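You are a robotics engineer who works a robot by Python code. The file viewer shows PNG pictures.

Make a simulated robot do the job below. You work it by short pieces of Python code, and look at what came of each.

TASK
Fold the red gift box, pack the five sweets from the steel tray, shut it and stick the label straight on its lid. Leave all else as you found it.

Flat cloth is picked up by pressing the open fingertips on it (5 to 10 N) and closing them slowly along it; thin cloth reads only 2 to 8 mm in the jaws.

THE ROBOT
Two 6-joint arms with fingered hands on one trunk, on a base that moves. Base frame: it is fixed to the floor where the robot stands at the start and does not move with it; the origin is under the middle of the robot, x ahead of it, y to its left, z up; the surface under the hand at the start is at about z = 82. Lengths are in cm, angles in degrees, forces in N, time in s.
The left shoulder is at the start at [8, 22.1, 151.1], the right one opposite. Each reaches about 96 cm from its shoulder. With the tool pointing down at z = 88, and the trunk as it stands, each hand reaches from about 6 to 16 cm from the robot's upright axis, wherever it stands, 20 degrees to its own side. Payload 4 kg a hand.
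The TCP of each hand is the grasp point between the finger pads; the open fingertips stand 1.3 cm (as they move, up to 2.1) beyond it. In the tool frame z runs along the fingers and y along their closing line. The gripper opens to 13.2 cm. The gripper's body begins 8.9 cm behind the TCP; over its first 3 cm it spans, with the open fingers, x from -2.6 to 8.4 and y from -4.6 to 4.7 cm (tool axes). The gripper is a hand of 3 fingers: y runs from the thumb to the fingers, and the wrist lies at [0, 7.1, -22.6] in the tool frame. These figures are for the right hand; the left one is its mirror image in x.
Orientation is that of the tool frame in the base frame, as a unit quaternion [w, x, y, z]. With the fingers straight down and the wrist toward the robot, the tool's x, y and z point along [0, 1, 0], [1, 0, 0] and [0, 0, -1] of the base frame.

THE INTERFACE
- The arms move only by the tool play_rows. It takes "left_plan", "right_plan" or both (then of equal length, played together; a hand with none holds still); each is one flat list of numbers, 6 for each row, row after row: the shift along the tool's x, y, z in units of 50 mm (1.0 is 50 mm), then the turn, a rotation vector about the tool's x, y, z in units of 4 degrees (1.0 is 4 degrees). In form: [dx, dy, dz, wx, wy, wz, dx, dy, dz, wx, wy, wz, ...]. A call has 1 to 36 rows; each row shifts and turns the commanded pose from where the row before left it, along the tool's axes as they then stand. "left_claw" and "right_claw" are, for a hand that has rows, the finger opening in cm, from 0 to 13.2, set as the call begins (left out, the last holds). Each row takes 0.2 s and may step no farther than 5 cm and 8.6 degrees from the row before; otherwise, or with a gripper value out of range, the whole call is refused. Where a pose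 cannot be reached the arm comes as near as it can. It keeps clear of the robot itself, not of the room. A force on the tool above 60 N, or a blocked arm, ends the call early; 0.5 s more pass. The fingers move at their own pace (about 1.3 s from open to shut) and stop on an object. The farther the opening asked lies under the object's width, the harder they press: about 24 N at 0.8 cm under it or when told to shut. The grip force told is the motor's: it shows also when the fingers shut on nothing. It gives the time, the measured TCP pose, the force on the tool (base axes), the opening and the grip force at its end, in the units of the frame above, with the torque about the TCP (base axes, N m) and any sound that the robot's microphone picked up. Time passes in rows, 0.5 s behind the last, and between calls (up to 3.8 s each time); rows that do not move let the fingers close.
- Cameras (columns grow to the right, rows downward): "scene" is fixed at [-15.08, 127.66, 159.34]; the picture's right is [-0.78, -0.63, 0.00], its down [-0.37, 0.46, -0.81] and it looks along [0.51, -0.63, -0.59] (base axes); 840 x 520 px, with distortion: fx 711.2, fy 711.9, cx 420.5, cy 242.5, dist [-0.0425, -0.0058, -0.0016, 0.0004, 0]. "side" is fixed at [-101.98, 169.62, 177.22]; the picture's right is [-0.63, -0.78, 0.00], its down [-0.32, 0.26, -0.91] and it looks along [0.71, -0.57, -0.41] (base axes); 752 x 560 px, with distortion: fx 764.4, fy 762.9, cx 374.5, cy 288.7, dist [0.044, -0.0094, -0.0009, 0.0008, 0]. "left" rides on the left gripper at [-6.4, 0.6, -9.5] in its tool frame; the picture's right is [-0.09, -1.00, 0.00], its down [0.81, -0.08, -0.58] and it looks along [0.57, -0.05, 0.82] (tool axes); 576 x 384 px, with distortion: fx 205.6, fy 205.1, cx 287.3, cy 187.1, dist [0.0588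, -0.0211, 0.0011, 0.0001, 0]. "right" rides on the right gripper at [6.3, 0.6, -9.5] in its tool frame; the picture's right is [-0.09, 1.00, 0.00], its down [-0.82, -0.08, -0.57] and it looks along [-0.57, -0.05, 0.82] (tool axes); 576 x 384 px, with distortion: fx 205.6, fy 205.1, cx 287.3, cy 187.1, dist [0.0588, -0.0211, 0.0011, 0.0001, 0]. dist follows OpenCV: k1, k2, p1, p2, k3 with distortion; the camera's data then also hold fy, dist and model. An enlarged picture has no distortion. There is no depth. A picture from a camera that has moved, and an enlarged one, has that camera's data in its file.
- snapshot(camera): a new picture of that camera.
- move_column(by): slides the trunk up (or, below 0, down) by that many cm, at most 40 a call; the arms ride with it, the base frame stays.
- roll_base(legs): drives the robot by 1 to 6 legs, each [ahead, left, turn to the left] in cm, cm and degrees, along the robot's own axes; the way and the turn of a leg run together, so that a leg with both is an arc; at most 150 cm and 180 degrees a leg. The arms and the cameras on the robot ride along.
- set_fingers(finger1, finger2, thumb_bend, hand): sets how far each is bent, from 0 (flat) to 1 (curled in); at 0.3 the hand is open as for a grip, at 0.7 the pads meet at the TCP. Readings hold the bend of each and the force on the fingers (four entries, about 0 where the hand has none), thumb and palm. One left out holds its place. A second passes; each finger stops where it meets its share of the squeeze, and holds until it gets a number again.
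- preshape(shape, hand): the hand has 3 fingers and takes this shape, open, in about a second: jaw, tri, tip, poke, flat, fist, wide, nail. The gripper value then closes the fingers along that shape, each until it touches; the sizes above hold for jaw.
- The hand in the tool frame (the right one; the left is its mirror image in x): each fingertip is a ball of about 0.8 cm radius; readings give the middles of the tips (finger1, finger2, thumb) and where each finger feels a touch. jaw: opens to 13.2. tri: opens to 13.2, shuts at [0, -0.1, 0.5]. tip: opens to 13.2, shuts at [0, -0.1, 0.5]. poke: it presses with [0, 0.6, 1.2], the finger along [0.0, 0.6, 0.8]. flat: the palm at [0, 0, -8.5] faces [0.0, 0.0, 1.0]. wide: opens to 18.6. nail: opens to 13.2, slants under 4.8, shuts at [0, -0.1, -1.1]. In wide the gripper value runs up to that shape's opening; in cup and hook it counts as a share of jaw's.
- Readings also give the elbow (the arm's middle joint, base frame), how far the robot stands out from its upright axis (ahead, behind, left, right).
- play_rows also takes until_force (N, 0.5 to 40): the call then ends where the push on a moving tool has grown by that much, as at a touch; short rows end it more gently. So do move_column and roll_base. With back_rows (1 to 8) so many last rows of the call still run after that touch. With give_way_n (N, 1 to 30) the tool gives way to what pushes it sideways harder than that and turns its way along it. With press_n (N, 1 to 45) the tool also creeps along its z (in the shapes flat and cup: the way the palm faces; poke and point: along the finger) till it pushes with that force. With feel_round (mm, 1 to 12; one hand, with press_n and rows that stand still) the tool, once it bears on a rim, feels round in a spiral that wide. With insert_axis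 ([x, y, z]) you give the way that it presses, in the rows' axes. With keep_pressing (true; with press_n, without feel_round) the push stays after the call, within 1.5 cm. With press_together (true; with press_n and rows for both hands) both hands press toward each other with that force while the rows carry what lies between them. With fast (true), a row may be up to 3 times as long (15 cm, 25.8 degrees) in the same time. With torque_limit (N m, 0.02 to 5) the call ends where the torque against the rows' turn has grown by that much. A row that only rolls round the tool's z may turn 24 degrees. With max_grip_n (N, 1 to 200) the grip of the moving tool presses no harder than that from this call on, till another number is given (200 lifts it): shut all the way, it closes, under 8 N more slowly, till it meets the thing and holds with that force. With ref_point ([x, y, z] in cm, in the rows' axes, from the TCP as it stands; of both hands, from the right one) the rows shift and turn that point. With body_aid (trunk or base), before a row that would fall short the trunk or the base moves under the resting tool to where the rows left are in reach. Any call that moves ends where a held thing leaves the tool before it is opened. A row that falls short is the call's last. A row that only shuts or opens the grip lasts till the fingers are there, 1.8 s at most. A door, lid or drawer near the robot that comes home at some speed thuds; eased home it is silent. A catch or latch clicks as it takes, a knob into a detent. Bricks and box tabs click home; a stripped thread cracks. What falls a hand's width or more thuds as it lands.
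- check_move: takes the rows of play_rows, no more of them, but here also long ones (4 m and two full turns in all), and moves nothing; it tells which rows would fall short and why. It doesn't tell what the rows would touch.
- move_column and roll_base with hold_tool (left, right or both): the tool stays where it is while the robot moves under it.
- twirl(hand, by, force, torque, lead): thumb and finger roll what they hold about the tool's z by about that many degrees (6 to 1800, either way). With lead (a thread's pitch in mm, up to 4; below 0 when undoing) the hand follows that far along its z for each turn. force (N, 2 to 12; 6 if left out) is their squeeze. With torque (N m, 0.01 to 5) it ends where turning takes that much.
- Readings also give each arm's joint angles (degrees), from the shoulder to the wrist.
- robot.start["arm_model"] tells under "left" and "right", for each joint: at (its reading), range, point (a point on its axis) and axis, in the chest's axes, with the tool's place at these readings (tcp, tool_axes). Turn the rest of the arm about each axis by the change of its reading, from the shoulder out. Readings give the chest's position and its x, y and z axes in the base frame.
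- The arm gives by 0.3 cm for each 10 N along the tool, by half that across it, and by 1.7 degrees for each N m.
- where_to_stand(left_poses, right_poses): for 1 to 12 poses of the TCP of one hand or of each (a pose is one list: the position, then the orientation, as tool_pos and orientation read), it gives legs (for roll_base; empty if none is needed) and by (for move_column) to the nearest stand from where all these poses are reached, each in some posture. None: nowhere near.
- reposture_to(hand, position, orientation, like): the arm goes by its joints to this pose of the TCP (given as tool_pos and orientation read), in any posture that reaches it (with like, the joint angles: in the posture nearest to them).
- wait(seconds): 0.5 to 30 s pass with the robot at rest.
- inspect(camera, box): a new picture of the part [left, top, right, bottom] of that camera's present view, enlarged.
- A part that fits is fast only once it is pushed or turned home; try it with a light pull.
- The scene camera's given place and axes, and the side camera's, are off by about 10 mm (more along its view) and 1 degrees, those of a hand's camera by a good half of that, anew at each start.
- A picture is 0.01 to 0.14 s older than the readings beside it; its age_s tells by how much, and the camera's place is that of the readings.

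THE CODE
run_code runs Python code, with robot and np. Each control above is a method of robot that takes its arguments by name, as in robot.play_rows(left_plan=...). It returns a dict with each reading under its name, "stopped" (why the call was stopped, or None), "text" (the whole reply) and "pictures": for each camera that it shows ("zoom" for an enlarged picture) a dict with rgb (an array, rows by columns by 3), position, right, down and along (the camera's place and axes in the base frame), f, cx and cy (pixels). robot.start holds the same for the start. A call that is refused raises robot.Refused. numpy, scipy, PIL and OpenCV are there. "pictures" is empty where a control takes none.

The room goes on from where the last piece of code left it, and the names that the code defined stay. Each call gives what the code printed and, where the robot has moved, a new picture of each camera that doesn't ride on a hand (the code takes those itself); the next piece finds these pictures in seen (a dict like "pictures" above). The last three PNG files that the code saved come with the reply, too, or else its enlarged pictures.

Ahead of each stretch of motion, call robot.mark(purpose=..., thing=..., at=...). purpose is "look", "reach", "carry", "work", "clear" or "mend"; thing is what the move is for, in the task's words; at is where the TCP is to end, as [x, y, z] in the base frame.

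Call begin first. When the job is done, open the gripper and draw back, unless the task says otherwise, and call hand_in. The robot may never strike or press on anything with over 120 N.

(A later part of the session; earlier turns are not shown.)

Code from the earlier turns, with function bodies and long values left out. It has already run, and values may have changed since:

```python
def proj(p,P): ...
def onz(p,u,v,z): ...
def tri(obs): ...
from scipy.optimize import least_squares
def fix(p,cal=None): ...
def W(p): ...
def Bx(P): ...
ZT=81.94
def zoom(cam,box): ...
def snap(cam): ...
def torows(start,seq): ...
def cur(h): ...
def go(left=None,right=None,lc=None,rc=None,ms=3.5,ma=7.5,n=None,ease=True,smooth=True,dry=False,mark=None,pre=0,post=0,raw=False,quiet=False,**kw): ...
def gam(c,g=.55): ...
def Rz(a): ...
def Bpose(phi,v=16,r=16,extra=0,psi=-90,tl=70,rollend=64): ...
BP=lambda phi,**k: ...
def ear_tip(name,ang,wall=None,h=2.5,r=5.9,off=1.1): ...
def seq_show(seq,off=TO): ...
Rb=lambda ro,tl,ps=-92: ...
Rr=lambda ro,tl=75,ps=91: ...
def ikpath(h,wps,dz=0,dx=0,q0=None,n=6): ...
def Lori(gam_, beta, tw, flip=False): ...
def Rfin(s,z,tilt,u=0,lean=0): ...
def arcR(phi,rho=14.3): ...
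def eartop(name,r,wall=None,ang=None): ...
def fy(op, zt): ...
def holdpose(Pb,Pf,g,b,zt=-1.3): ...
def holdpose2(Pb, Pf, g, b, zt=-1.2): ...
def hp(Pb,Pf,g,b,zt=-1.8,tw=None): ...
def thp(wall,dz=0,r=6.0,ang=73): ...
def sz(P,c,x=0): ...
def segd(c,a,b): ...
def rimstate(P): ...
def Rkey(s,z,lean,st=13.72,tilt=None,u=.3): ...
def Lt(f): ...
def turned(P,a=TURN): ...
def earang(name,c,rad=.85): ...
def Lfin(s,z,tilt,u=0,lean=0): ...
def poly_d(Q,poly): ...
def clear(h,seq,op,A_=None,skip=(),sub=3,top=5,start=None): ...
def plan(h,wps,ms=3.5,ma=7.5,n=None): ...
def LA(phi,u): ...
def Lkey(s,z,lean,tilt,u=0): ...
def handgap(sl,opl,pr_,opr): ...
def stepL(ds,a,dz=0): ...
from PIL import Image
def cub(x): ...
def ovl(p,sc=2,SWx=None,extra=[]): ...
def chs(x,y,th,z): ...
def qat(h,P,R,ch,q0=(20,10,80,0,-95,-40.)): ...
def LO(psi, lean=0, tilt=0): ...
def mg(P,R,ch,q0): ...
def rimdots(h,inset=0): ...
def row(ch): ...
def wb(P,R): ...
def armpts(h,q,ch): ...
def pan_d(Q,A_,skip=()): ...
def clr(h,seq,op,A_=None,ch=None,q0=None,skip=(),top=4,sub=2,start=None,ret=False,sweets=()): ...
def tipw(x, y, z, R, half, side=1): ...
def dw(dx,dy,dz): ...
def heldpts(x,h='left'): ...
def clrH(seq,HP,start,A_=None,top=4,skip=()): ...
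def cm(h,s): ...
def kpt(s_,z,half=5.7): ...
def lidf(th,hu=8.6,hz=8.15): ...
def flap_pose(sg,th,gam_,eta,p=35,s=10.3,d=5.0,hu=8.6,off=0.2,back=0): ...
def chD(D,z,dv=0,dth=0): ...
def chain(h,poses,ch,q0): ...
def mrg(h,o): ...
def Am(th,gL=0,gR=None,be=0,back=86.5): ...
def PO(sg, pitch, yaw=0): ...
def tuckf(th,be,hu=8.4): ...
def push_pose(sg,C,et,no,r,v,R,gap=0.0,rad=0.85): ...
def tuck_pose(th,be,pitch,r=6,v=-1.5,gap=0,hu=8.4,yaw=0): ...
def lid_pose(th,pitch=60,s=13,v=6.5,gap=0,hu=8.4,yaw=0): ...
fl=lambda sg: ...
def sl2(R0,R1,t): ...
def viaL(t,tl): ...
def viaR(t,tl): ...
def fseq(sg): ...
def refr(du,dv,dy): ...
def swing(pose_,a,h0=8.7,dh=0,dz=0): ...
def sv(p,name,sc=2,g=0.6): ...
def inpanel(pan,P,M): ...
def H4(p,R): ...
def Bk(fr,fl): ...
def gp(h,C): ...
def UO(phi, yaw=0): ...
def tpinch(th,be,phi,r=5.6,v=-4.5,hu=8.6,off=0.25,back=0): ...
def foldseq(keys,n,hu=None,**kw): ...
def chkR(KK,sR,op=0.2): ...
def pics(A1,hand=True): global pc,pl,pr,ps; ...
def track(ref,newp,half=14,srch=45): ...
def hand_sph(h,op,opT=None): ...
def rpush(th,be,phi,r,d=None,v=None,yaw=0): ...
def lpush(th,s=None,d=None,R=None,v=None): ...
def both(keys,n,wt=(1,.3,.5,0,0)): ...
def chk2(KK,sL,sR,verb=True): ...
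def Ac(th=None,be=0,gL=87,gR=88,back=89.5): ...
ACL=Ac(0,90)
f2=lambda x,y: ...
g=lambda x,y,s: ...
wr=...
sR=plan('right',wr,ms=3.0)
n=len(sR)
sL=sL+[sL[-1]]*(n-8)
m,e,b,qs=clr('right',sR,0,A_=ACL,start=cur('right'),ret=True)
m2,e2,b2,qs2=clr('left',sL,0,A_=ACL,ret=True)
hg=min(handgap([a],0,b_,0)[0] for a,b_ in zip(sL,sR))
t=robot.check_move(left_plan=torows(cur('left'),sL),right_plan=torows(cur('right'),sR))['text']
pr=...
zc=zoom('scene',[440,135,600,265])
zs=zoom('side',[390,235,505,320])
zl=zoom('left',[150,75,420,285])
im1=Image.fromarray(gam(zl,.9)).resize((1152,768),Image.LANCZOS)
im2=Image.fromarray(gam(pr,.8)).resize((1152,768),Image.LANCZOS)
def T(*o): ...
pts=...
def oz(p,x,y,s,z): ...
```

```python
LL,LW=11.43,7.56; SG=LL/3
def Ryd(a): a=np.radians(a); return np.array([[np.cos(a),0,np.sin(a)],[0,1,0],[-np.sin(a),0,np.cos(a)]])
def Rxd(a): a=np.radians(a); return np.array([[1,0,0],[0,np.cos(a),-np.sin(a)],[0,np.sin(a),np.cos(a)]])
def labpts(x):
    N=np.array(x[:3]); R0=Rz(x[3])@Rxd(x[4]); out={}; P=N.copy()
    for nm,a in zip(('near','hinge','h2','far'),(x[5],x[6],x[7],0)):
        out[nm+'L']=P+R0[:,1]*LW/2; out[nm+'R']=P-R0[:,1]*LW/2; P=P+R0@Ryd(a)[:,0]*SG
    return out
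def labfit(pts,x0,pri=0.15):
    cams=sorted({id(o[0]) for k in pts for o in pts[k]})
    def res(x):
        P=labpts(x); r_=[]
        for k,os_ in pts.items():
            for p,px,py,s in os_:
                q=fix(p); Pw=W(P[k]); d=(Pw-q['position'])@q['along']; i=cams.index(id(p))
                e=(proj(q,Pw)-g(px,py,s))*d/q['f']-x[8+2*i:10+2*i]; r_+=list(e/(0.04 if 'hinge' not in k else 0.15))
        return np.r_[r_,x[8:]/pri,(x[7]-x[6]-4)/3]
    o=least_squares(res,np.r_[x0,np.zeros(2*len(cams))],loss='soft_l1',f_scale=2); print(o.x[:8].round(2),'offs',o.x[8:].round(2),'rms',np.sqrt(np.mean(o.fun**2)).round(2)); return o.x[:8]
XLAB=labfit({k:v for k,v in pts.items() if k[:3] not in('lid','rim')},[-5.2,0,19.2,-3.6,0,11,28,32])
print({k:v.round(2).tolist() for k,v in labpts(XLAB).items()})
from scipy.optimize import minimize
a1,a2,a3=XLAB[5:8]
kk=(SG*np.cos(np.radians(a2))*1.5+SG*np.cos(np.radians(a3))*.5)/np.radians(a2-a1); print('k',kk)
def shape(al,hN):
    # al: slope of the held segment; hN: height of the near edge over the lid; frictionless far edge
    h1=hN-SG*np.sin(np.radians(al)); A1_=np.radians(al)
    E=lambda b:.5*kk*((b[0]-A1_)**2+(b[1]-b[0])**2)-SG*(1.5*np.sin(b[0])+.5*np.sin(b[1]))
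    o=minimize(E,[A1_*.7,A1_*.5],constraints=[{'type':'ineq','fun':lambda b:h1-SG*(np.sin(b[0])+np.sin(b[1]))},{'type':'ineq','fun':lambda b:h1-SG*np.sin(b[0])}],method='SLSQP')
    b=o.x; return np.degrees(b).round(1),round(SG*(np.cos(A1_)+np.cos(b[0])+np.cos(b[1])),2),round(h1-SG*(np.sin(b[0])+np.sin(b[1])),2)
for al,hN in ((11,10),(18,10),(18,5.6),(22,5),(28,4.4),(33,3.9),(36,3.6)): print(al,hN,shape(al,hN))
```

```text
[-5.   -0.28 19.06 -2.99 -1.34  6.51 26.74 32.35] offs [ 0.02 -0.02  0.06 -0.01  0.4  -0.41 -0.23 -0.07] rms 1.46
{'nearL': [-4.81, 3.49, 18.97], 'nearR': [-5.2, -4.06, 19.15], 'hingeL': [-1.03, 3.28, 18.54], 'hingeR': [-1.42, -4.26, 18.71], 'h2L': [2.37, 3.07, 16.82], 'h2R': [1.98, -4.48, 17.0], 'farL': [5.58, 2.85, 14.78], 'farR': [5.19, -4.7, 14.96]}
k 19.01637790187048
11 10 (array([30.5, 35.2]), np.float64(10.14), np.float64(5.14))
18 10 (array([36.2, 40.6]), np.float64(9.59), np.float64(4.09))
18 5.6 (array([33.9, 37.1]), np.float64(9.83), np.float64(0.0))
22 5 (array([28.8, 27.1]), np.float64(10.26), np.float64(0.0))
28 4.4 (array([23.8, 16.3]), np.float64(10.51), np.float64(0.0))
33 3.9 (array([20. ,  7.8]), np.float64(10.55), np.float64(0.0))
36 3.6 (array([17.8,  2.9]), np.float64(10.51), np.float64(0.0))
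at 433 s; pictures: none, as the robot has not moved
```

```python
pR,RR=cur('right'); print(pR.round(2))
Rlab0=Rz(-3.1)@Rxd(-1.3)@Ryd(7); N0=np.array([-5.05,0.0,19.08])
RH=Rlab0.T@RR; PH=Rlab0.T@(pR-N0)
YAWL=0.3; VLAB=0.15; UFAR=6.07; ZLID=8.33
def rlab(Nu,Nz,al,v=None,yaw=None):
    Rl=Rz(YAWL if yaw is None else yaw)@Ryd(al); return np.array([Nu,VLAB if v is None else v,Nz])+Rl@PH,Rl@RH
b_,hz,_=shape(14,10); drop=10-_; print(b_,hz,drop)
pre=rlab(UFAR-hz,ZLID+drop+0.9,14); fin=rlab(-4.52,ZLID+3.5,32); print(pre[0].round(2),fin[0].round(2))
clr('right',[pre,rlab(-4.3,ZLID+4.4,24),fin],0,A_=Ac(-0.8,90))
sR=plan('right',[pre],ms=1.0); n=len(sR)
sL=plan('left',[(np.array([4.15,0.15,16.5]),PO(1,89))],n=n)
m,e,b,qs=clr('right',sR,0,A_=ACL,start=cur('right'),ret=True); print(n,m,e,b)
m2,e2,b2,qs2=clr('left',sL+[(np.array([4.15,0.15,9.6]),PO(1,89)),(np.array([-3.5,0.15,9.5]),PO(1,89))],3.4,A_=ACL,skip=('lid',),ret=True); hg=min(handgap([a],3.4,b_,0)[0] for a,b_ in zip(sL,sR)); print(m2,e2,b2,hg,handgap([(np.array([4.15,0.15,9.6]),PO(1,89))],3.4,fin,0))
t=robot.check_move(left_plan=torows(cur('left'),sL),right_plan=torows(cur('right'),sR))['text']; print(t[:60])
if min(m,m2)>3 and max(e,e2)<.1 and b[0][1][0]>0.7 and hg[0]>3 and t.startswith('every row'):
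    r=go(left=sL,right=sR,lc=3.4,raw=True,post=2,mark=('carry','label','right'))
    pl=snap('left'); pr=snap('right')
    zc=zoom('scene',[440,135,600,265]); sv(zc,'c.png',1.8,.85)
    zs=zoom('side',[390,235,505,320]); sv(zs,'a.png',1.8,.85)
    zl=zoom('left',[90,40,480,300]); sv(zl,'b.png',2.5,.9)
```

```text
[-4.6  0.  19. ]
[33.  37.5] 9.91 5.32
[-3.4   0.18 14.42] [-4.15  0.18 11.57]
right 3 marg 20 err 0.0 q [-36, -3, 103, -22, -87, 34] [-33, 2, 104, -9, -70, 40] [('lid', (0.8, 'tmid', 2.0)), ('front', (0.9, 'tmid', 2.0)), ('tuck', (0.9, 'tmid', 2.0)), ('base', (8.6, 'tmid', 2.0))]
7 19.203083157213047 0.004030802034188648 [('lid', (1.7, 'tprox', 6.5)), ('tuck', (1.7, 'tprox', 6.5)), ('front', (1.9, 'tprox', 6.5)), ('base', (9.6, 'tprox', 6.5))]
19.267011463948805 0.0062577762047730315 [('back', (2.0, 'ftip', 7.0)), ('tuck', (2.2, 'ftip', 8.0)), ('front', (2.9, 'ftip', 8.0)), ('dustL', (7.0, 'fmid', 8.0))] (4.3, 'ftip', 'ftip') [(5.0, 'fmid', 'ftip')]
every row is in reach
left fingertips at the last pose, as n
t 434.8 stopped None | chest z 142.95 | []
  left [ 4.26  0.3  16.48] z [ 0.02 -0.01 -1.  ] y [ 0.    1.   -0.01] F [-0.9  0.1 -0.1] open 3.33 ff [0.0, 0.0, 0.1, 0.0, 0.1, 0.0] q [-16, 37, 70, 39, -94, 108]
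     tips [[5.46, 2.85, 15.88], [3.05, 2.73, 15.92], [4.31, -2.32, 16.06]]
  right [-3.37  0.03 14.25] z [ 0.98  0.06 -0.2 ] y [ 0.2  -0.02  0.98] F [-0.6  0.9 -1.4] open 0.0 ff [5.8, 5.2, 0.0, 0.1, 11.0, 0.0] q [-36, -4, 104, -23, -69, 40]
     tips [[-2.72, 1.35, 14.76], [-2.75, -1.2, 14.78], [-3.16, 0.05, 13.61]]
at 435 s; pictures: scene, side, c.png, a.png, b.png
```

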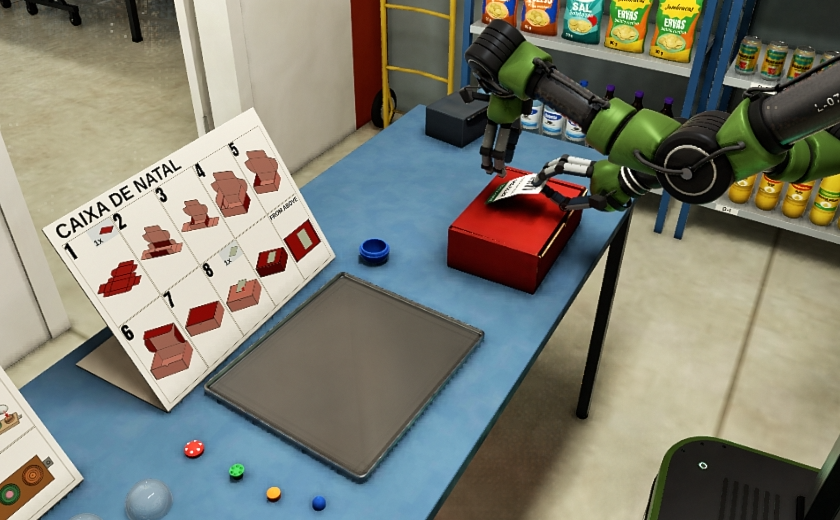

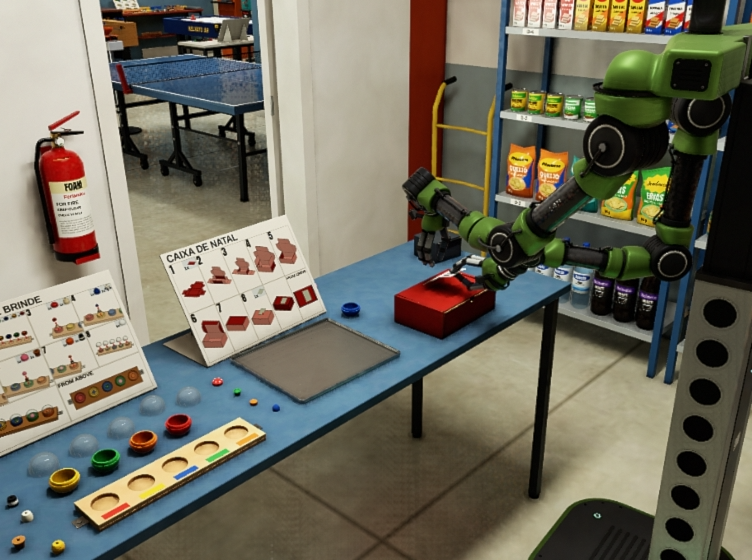

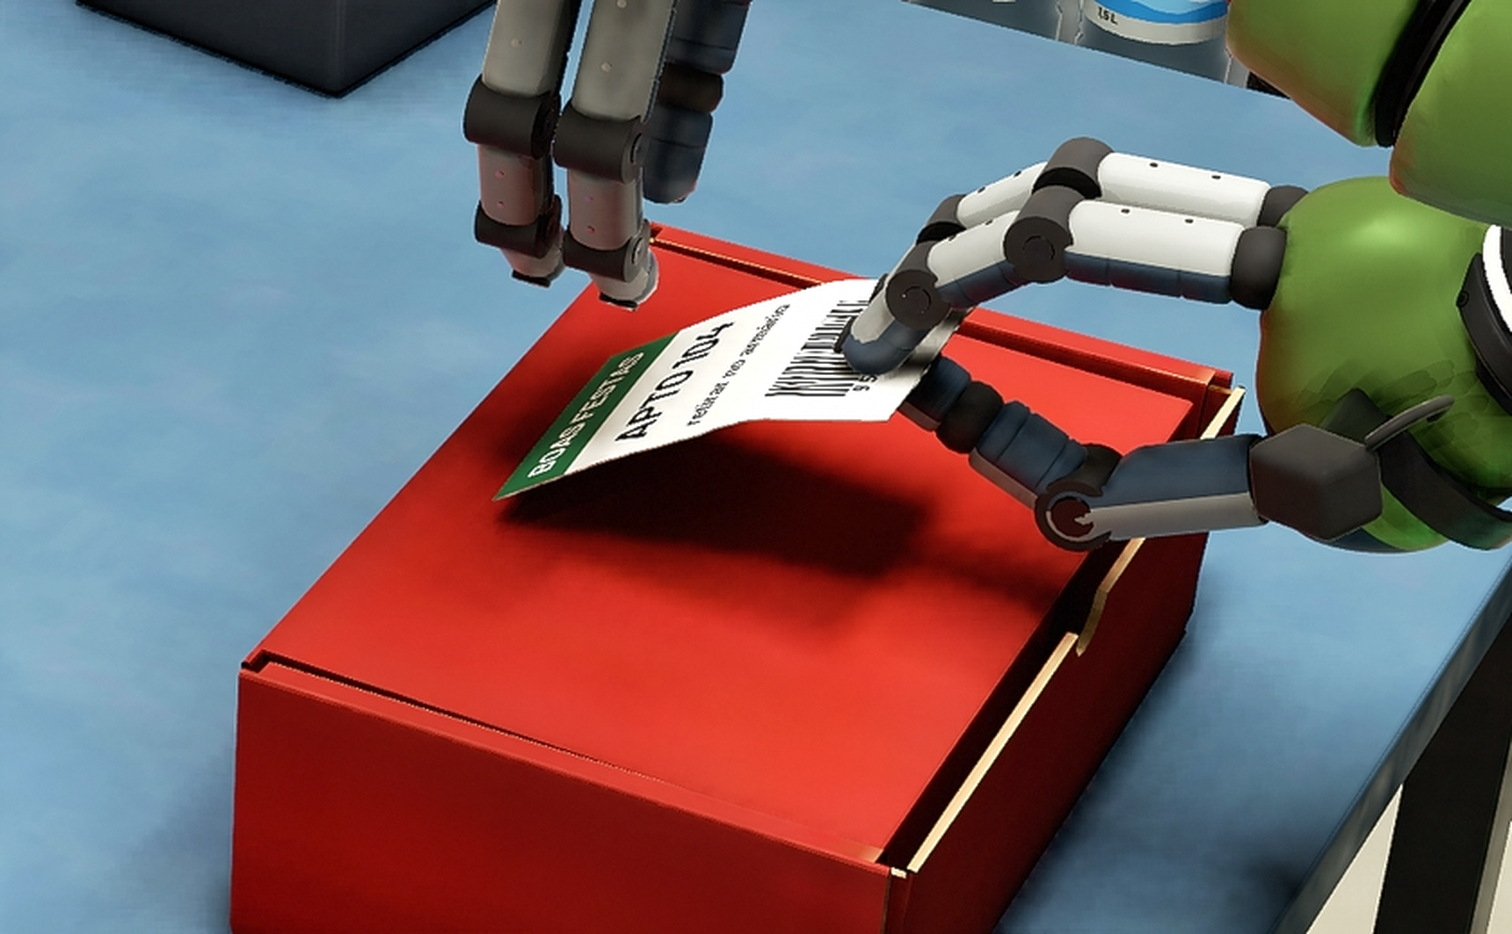

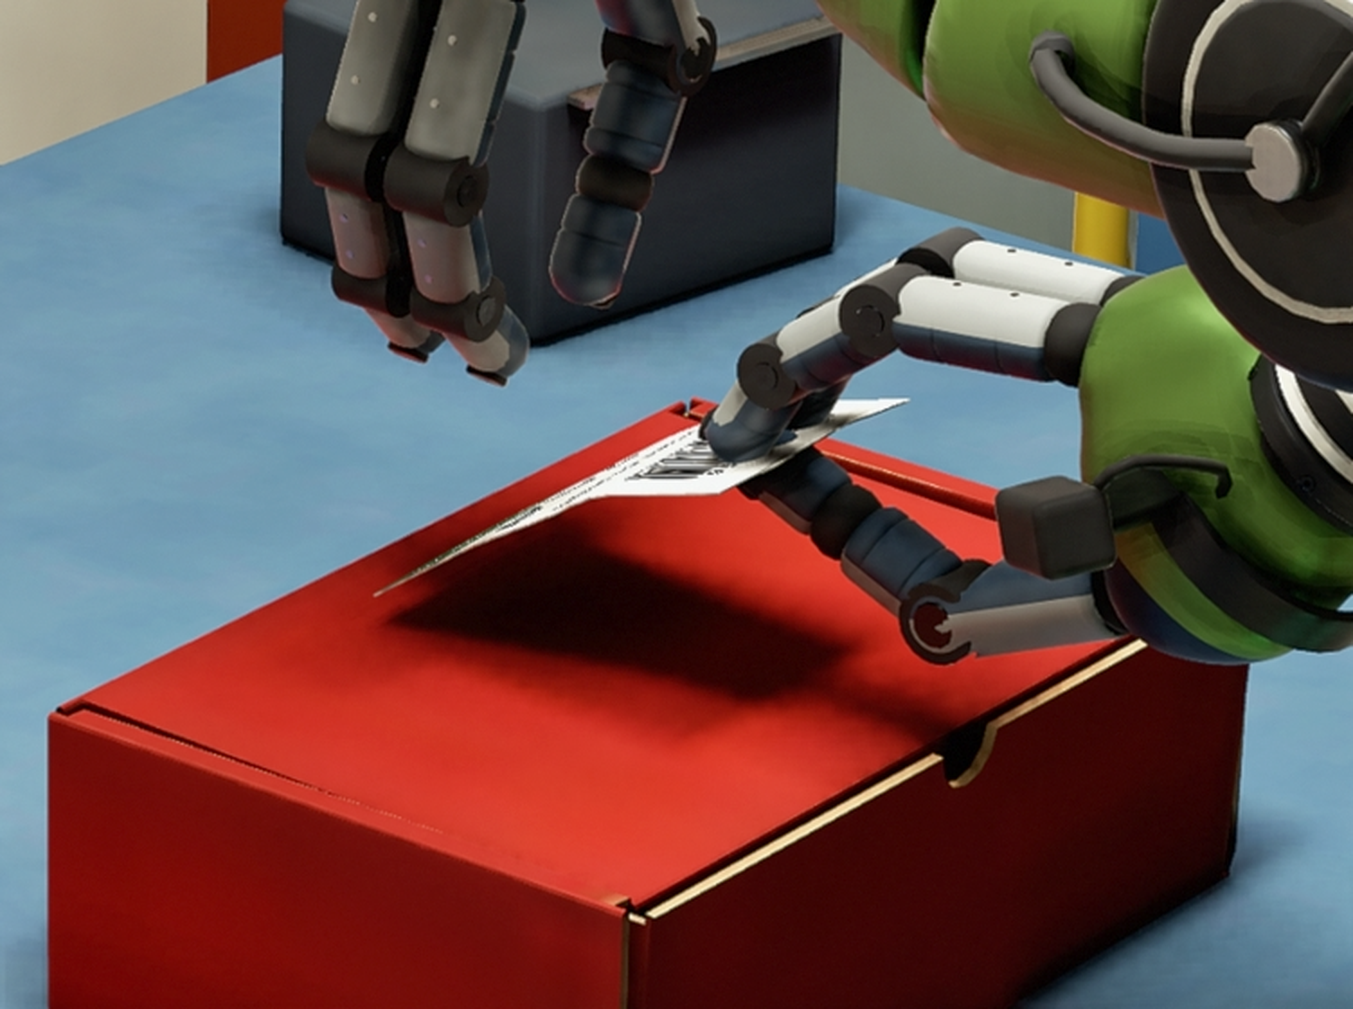

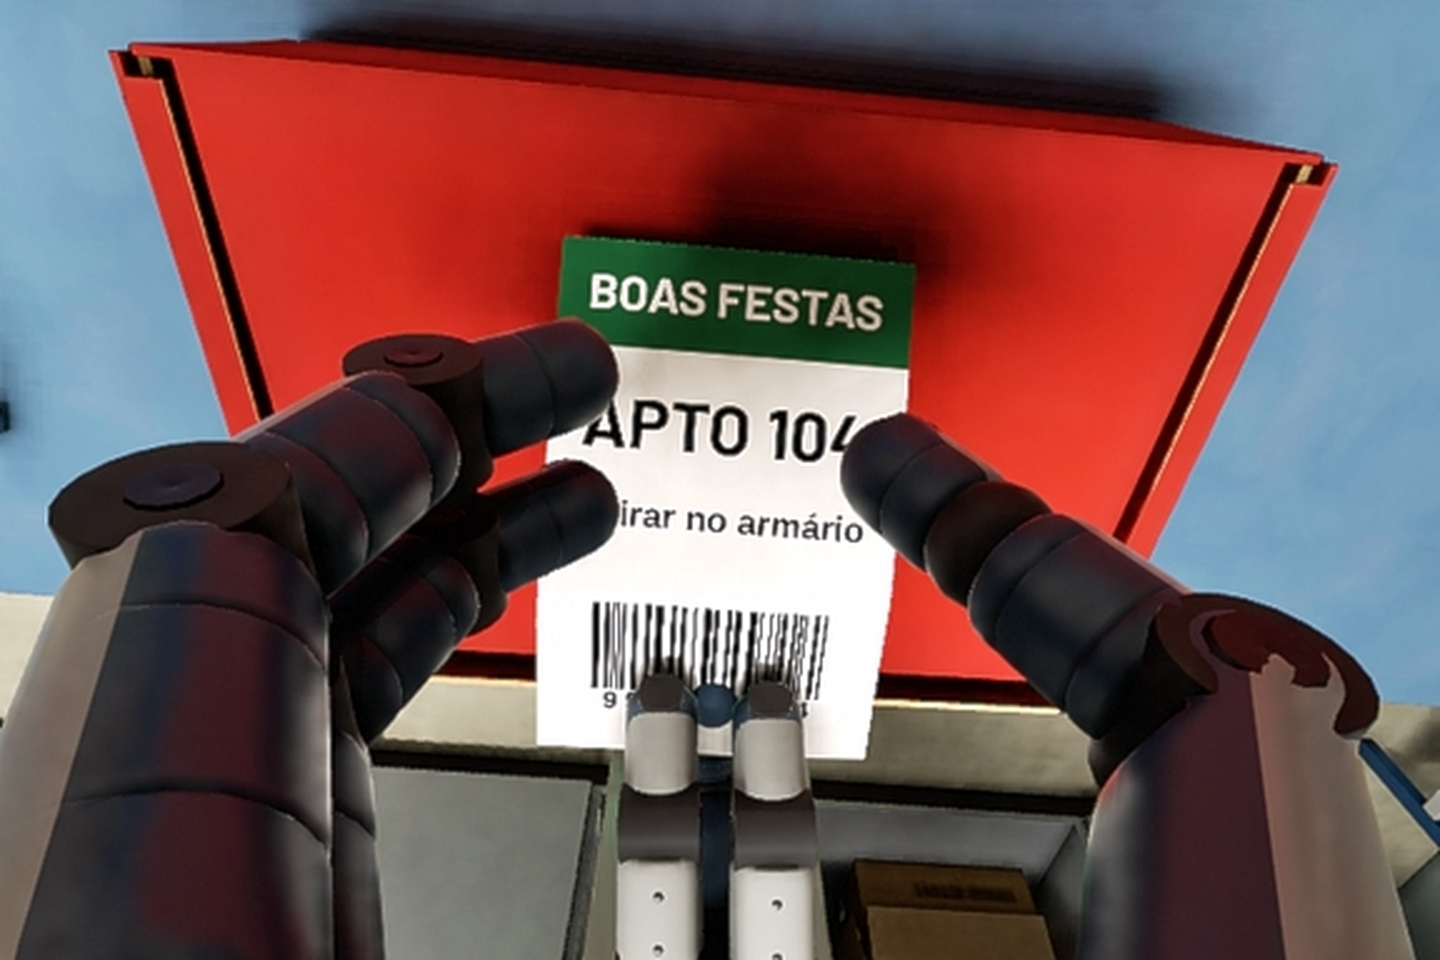

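```python
pts={'farL':[(zc,492,500,1.8),(zs,375,596,1.8),(zl,565,236,2.5)],'farR':[(zc,611,355,1.8),(zl,916,266,2.5)],
'nearL':[(zc,888,421,1.8),(zs,718,493,1.8),(zl,537,743,2.5)],'nearR':[(zs,908,400,1.8),(zl,865,759,2.5)],'hingeL':[(zc,750,421,1.8),(zs,598,497,1.8)]}
for k,o in pts.items(): print(k,*T(*o))
X2=labfit(pts,[-3.85,0.15,14.4,0,0,14,33,37]); print({k:v.round(2).tolist() for k,v in labpts(X2).items()})
print('Lcam lid',oz(zl,167,50,2.5,8.35),oz(zl,1288,158,2.5,8.35),'sides',oz(zl,268,412,2.5,8.2),oz(zl,1115,540,2.5,8.2),'front',oz(zl,452,651,2.5,8.05),oz(zl,1035,684,2.5,8.05))
for zf in (8.8,9.1): print('Lcam far',zf,oz(zl,565,236,2.5,zf),oz(zl,916,266,2.5,zf))
print('Lcam near',oz(zl,537,743,2.5,14.35),oz(zl,865,759,2.5,14.35))
for zf in (8.8,9.1): print('scene far',zf,oz(zc,492,500,1.8,zf),oz(zc,611,355,1.8,zf),'side',oz(zs,375,596,1.8,zf))
```

```text
farL [5.64 3.88 9.2 ] [0.15, 0.04, 0.17]
farR [ 5.72 -3.64  9.56] [0.1, 0.1]
nearL [-4.18  3.88 14.57] [0.08, 0.05, 0.13]
nearR [-4.19 -3.69 14.54] [0.08, 0.08]
hingeL [-0.7   3.83 13.45] [0.02, 0.02]
[-4.25  0.07 14.46  0.33 -0.75 13.42 32.83 37.78] offs [ 0.14  0.1  -0.02 -0.15  0.09  0.03] rms 1.14
{'nearL': [-4.27, 3.85, 14.41], 'nearR': [-4.23, -3.71, 14.51], 'hingeL': [-0.57, 3.86, 13.53], 'hingeR': [-0.52, -3.7, 13.63], 'h2L': [2.64, 3.85, 11.46], 'h2R': [2.68, -3.71, 11.56], 'farL': [5.65, 3.84, 9.13], 'farR': [5.69, -3.72, 9.23]}
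Lcam lid [ 8.09 11.66  8.35] [  8.26 -11.42   8.35] sides [ 0.21 11.68  8.2 ] [ -1.75 -11.55   8.2 ] front [-7.89  7.96  8.05] [ -7.73 -11.18   8.05]
Lcam far 8.8 [5.38 3.88 8.8 ] [ 5.45 -3.9   8.8 ]
Lcam far 9.1 [5.46 3.82 9.1 ] [ 5.52 -3.82  9.1 ]
Lcam near [-4.6   3.88 14.35] [-4.51 -3.83 14.35]
scene far 8.8 [6.03 3.33 8.8 ] [ 6.24 -4.75  8.8 ] side [6.18 3.23 8.8 ]
scene far 9.1 [5.85 3.77 9.1 ] [ 6.06 -4.27  9.1 ] side [5.77 3.77 9.1 ]
at 435 s; pictures: none, as the robot has not moved
```

```python
DU=0.38
prof=[(14,6.0),(14,5.6),(15.5,5.3),(18,5.0),(21,4.7),(24,4.35),(27,4.05),(29.5,3.8),(31.3,3.6),(32,3.5)]
sR=[]
for i,(al,hN) in enumerate(prof):
    b_,hz,gap=shape(al,hN); Nu=UFAR-hz+DU+0.08*(i/9)
    if i==0: Nu-=0.15
    sR.append(rlab(Nu,ZLID+hN,al)); print(al,hN,b_,hz,gap,sR[-1][0].round(2))
zL=np.array([16.4,16.2,15.8,15.2,14.5,13.7,12.9,12.2,11.7,11.5])
sL=[(np.array([4.15,0.05,z_]),PO(1,89)) for z_ in zL]
ACL=Ac(-0.8,90)
m,e,b,qs=clr('right',sR,0,A_=ACL,start=cur('right'),ret=True); print(m,e,b)
m2,e2,b2,qs2=clr('left',sL,3.4,A_=ACL,ret=True); hg=min(handgap([a],3.4,b_,0)[0] for a,b_ in zip(sL,sR)); print(m2,e2,b2,hg)
t=robot.check_move(left_plan=torows(cur('left'),sL),right_plan=torows(cur('right'),sR))['text']; print(t[:60])
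if min(m,m2)>3 and max(e,e2)<.1 and b[0][1][0]>0.4 and b2[0][1][0]>1 and hg[0]>2.5 and t.startswith('every row'):
    r=go(left=sL,right=sR,raw=True,post=1,mark=('carry','label','right'))
    pl=snap('left'); pr=snap('right')
    zc=zoom('scene',[440,135,600,265]); sv(zc,'c.png',1.8,.85)
    zs=zoom('side',[390,235,505,320]); sv(zs,'a.png',1.8,.85)
    sv(pl,'b.png',2.5,.9)
```

```text
14 6.0 [33.  37.5] 9.91 0.68 [-3.17  0.18 14.2 ]
14 5.6 [33.  37.5] 9.91 0.28 [-3.01  0.18 13.8 ]
15.5 5.3 [32.4 36. ] 9.97 0.0 [-3.07  0.18 13.49]
18 5.0 [29.7 30.5] 10.22 0.0 [-3.32  0.18 13.17]
21 4.7 [27.  24.9] 10.41 0.0 [-3.51  0.18 12.84]
24 4.35 [24.2 19. ] 10.56 0.0 [-3.66  0.18 12.47]
27 4.05 [21.8 13.7] 10.63 0.0 [-3.73  0.18 12.15]
29.5 3.8 [19.9  9.5] 10.66 0.0 [-3.76  0.18 11.88]
31.3 3.6 [18.4  6.3] 10.66 0.0 [-3.76  0.18 11.67]
32 3.5 [17.7  4.8] 10.66 0.0 [-3.76  0.18 11.57]
20.40946591682687 0.009035625999814329 [('lid', (0.8, 'tmid', 9.5)), ('tuck', (0.9, 'tmid', 9.5)), ('front', (1.0, 'tmid', 9.5)), ('base', (8.6, 'tmid', 9.5))]
21.226781549587812 0.006583702528004793 [('lid', (2.0, 'ftip', 9.0)), ('back', (3.1, 'ftip', 9.0)), ('dustL', (8.0, 'fmid', 9.0)), ('dustR', (8.1, 'tmid', 9.0))] (4.0, 'ftip', 'ftip')
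every row is in reach
left fingertips at the last pose, as n
t 437.3 stopped None | chest z 142.95 | []
  left [ 4.1   0.3  11.63] z [ 0.02 -0.01 -1.  ] y [ 0.    1.   -0.01] F [ 0.4  0.3 -0.6] open 3.33 ff [0.0, 0.0, 0.1, 0.0, 0.0, 0.0] q [-16, 36, 63, 39, -89, 104]
     tips [[5.31, 2.84, 11.03], [2.9, 2.73, 11.07], [4.15, -2.33, 11.21]]
  right [-3.77  0.1  11.31] z [ 0.87  0.06 -0.5 ] y [ 0.5  -0.02  0.87] F [-0.4  0.9  0.7] open 0.0 ff [5.9, 5.1, 0.1, 0.0, 11.0, 0.0] q [-32, 2, 103, -9, -87, 33]
     tips [[-2.99, 1.42, 11.59], [-3.0, -1.13, 11.62], [-3.76, 0.12, 10.64]]
at 437 s; pictures: scene, side, c.png, a.png, b.png
```

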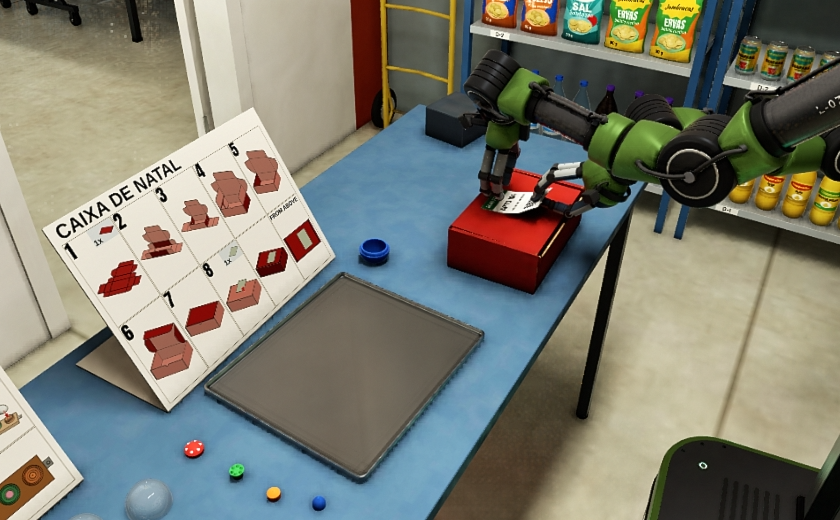

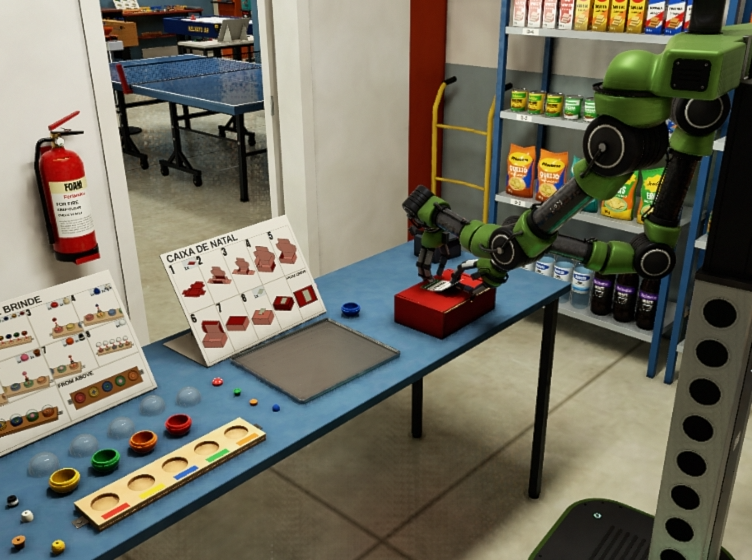

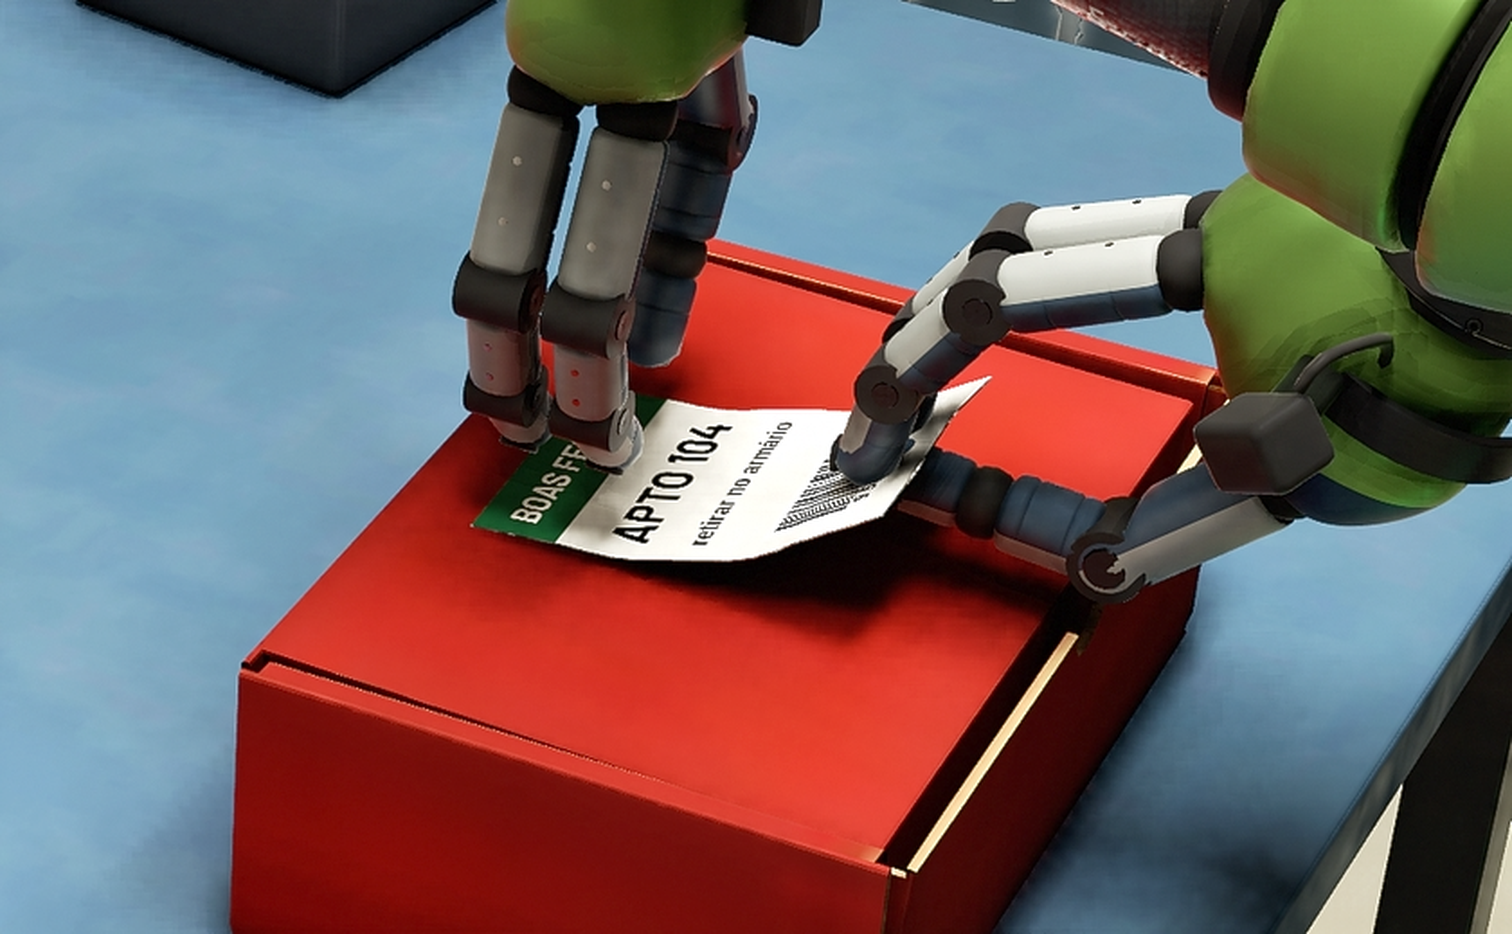

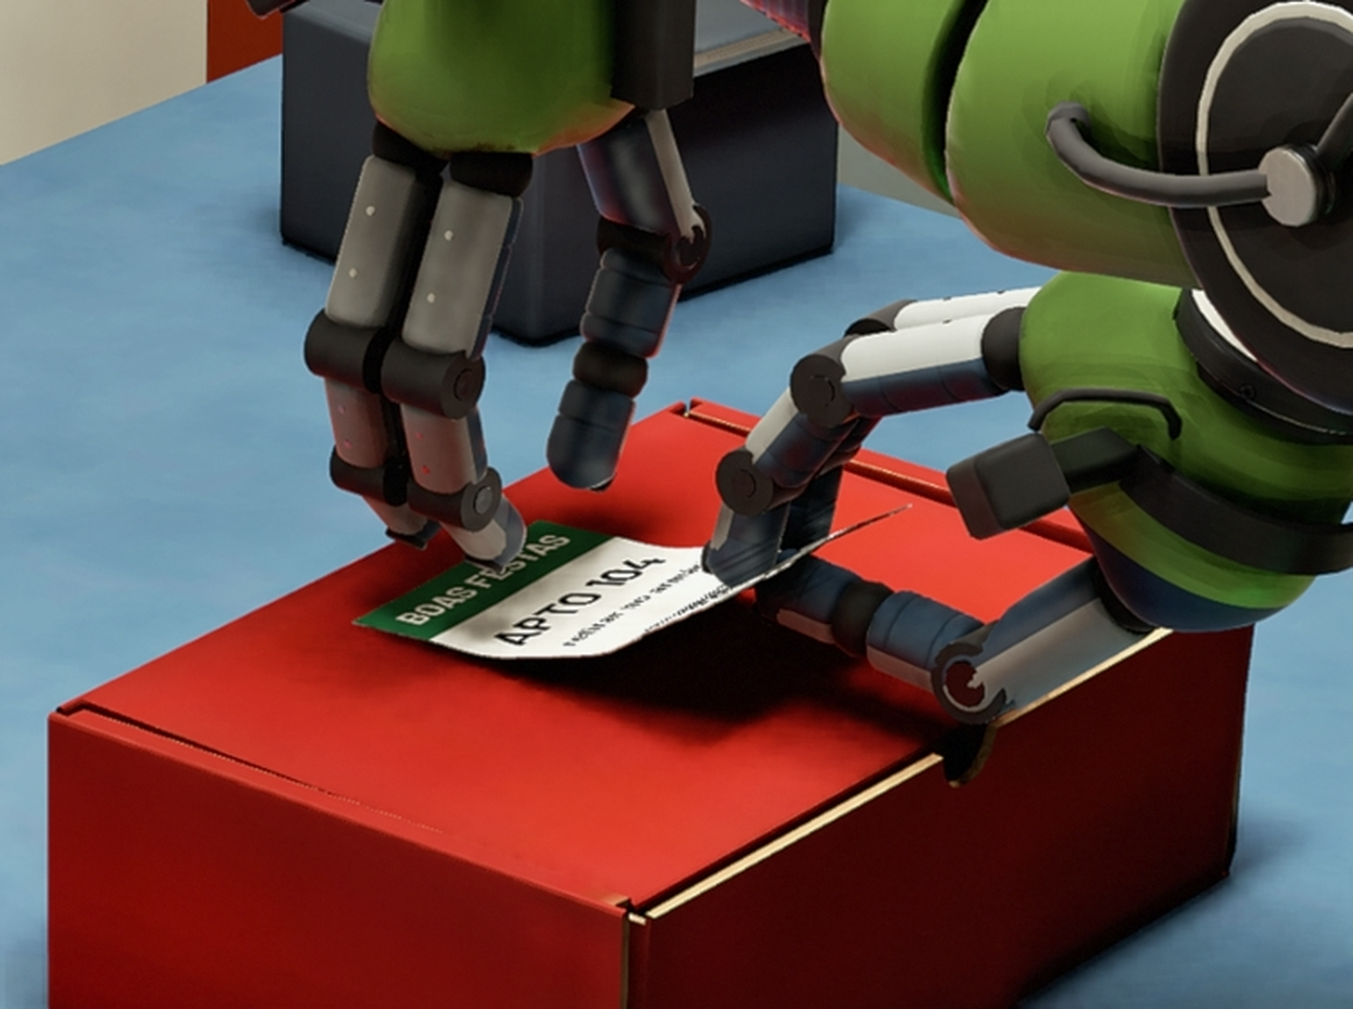

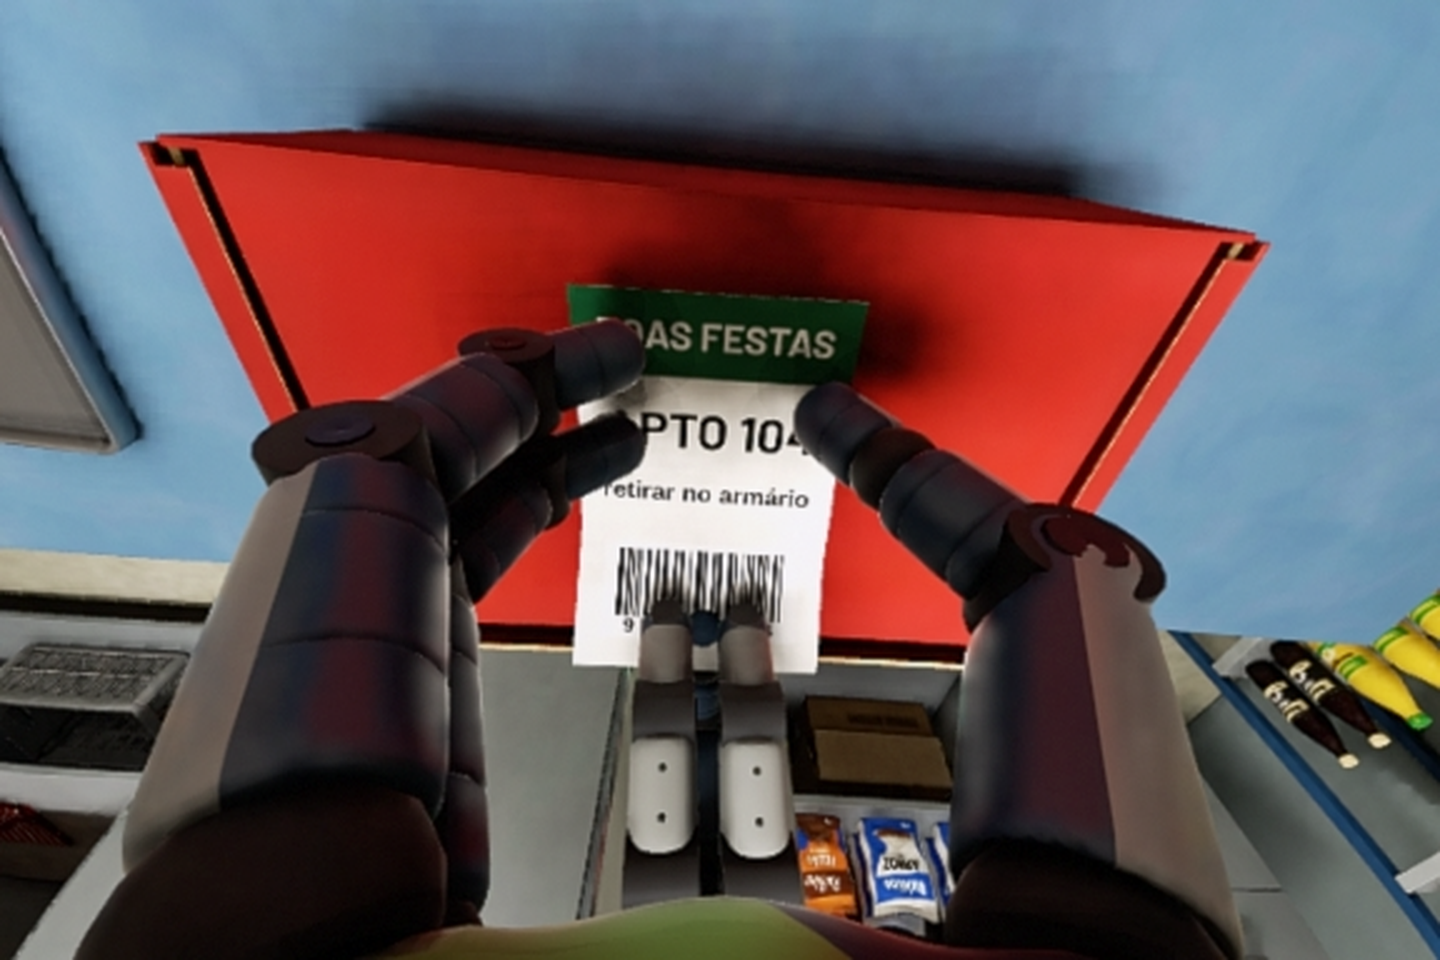

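```python
print('Lcam lid',oz(pl,186,146,2.5,8.35),oz(pl,1226,238,2.5,8.35),'sides',oz(pl,305,403,2.5,8.25),oz(pl,1058,500,2.5,8.25),'front',oz(pl,482,622,2.5,8.05),oz(pl,965,645,2.5,8.05))
print('Lcam far',oz(pl,567,284,2.5,8.35),oz(pl,870,301,2.5,8.35),'near',oz(pl,572,663,2.5,11.75),oz(pl,816,672,2.5,11.75))
print('scene far',oz(zc,471,526,1.8,8.35),'side',oz(zs,352,623,1.8,8.35),oz(zs,535,520,1.8,8.35))
print(T((zc,471,526,1.8),(zs,352,623,1.8),(pl,567,284,2.5)),T((zc,992,376,1.8),(zs,912,506,1.8),(pl,816,672,2.5)))
```

```text
Lcam lid [ 7.91 11.86  8.35] [  8.15 -11.69   8.35] sides [ 1.66 11.69  8.25] [  0.1  -11.56   8.25] front [-8.03  8.47  8.05] [ -7.85 -11.43   8.05]
Lcam far [5.79 4.03 8.35] [ 6.05 -3.72  8.35] near [-5.07  3.89 11.75] [-4.93 -3.93 11.75]
scene far [6.25 4.05 8.35] side [6.24 4.03 8.35] [ 6.68 -3.79  8.35]
(array([6.05, 4.12, 8.46]), [0.16, 0.1, 0.25]) (array([-4.4 , -3.69, 11.93]), [0.1, 0.1, 0.18])
at 437 s; pictures: none, as the robot has not moved
```

```python
zl=zoom('left',[200,95,380,280]); sv(zl,'b.png',2.5,.9)
zl2=zoom('left',[40,30,530,290]); sv(zl2,'a.png',2.5,.9)
```

```text
at 437 s; pictures: b.png, a.png
```

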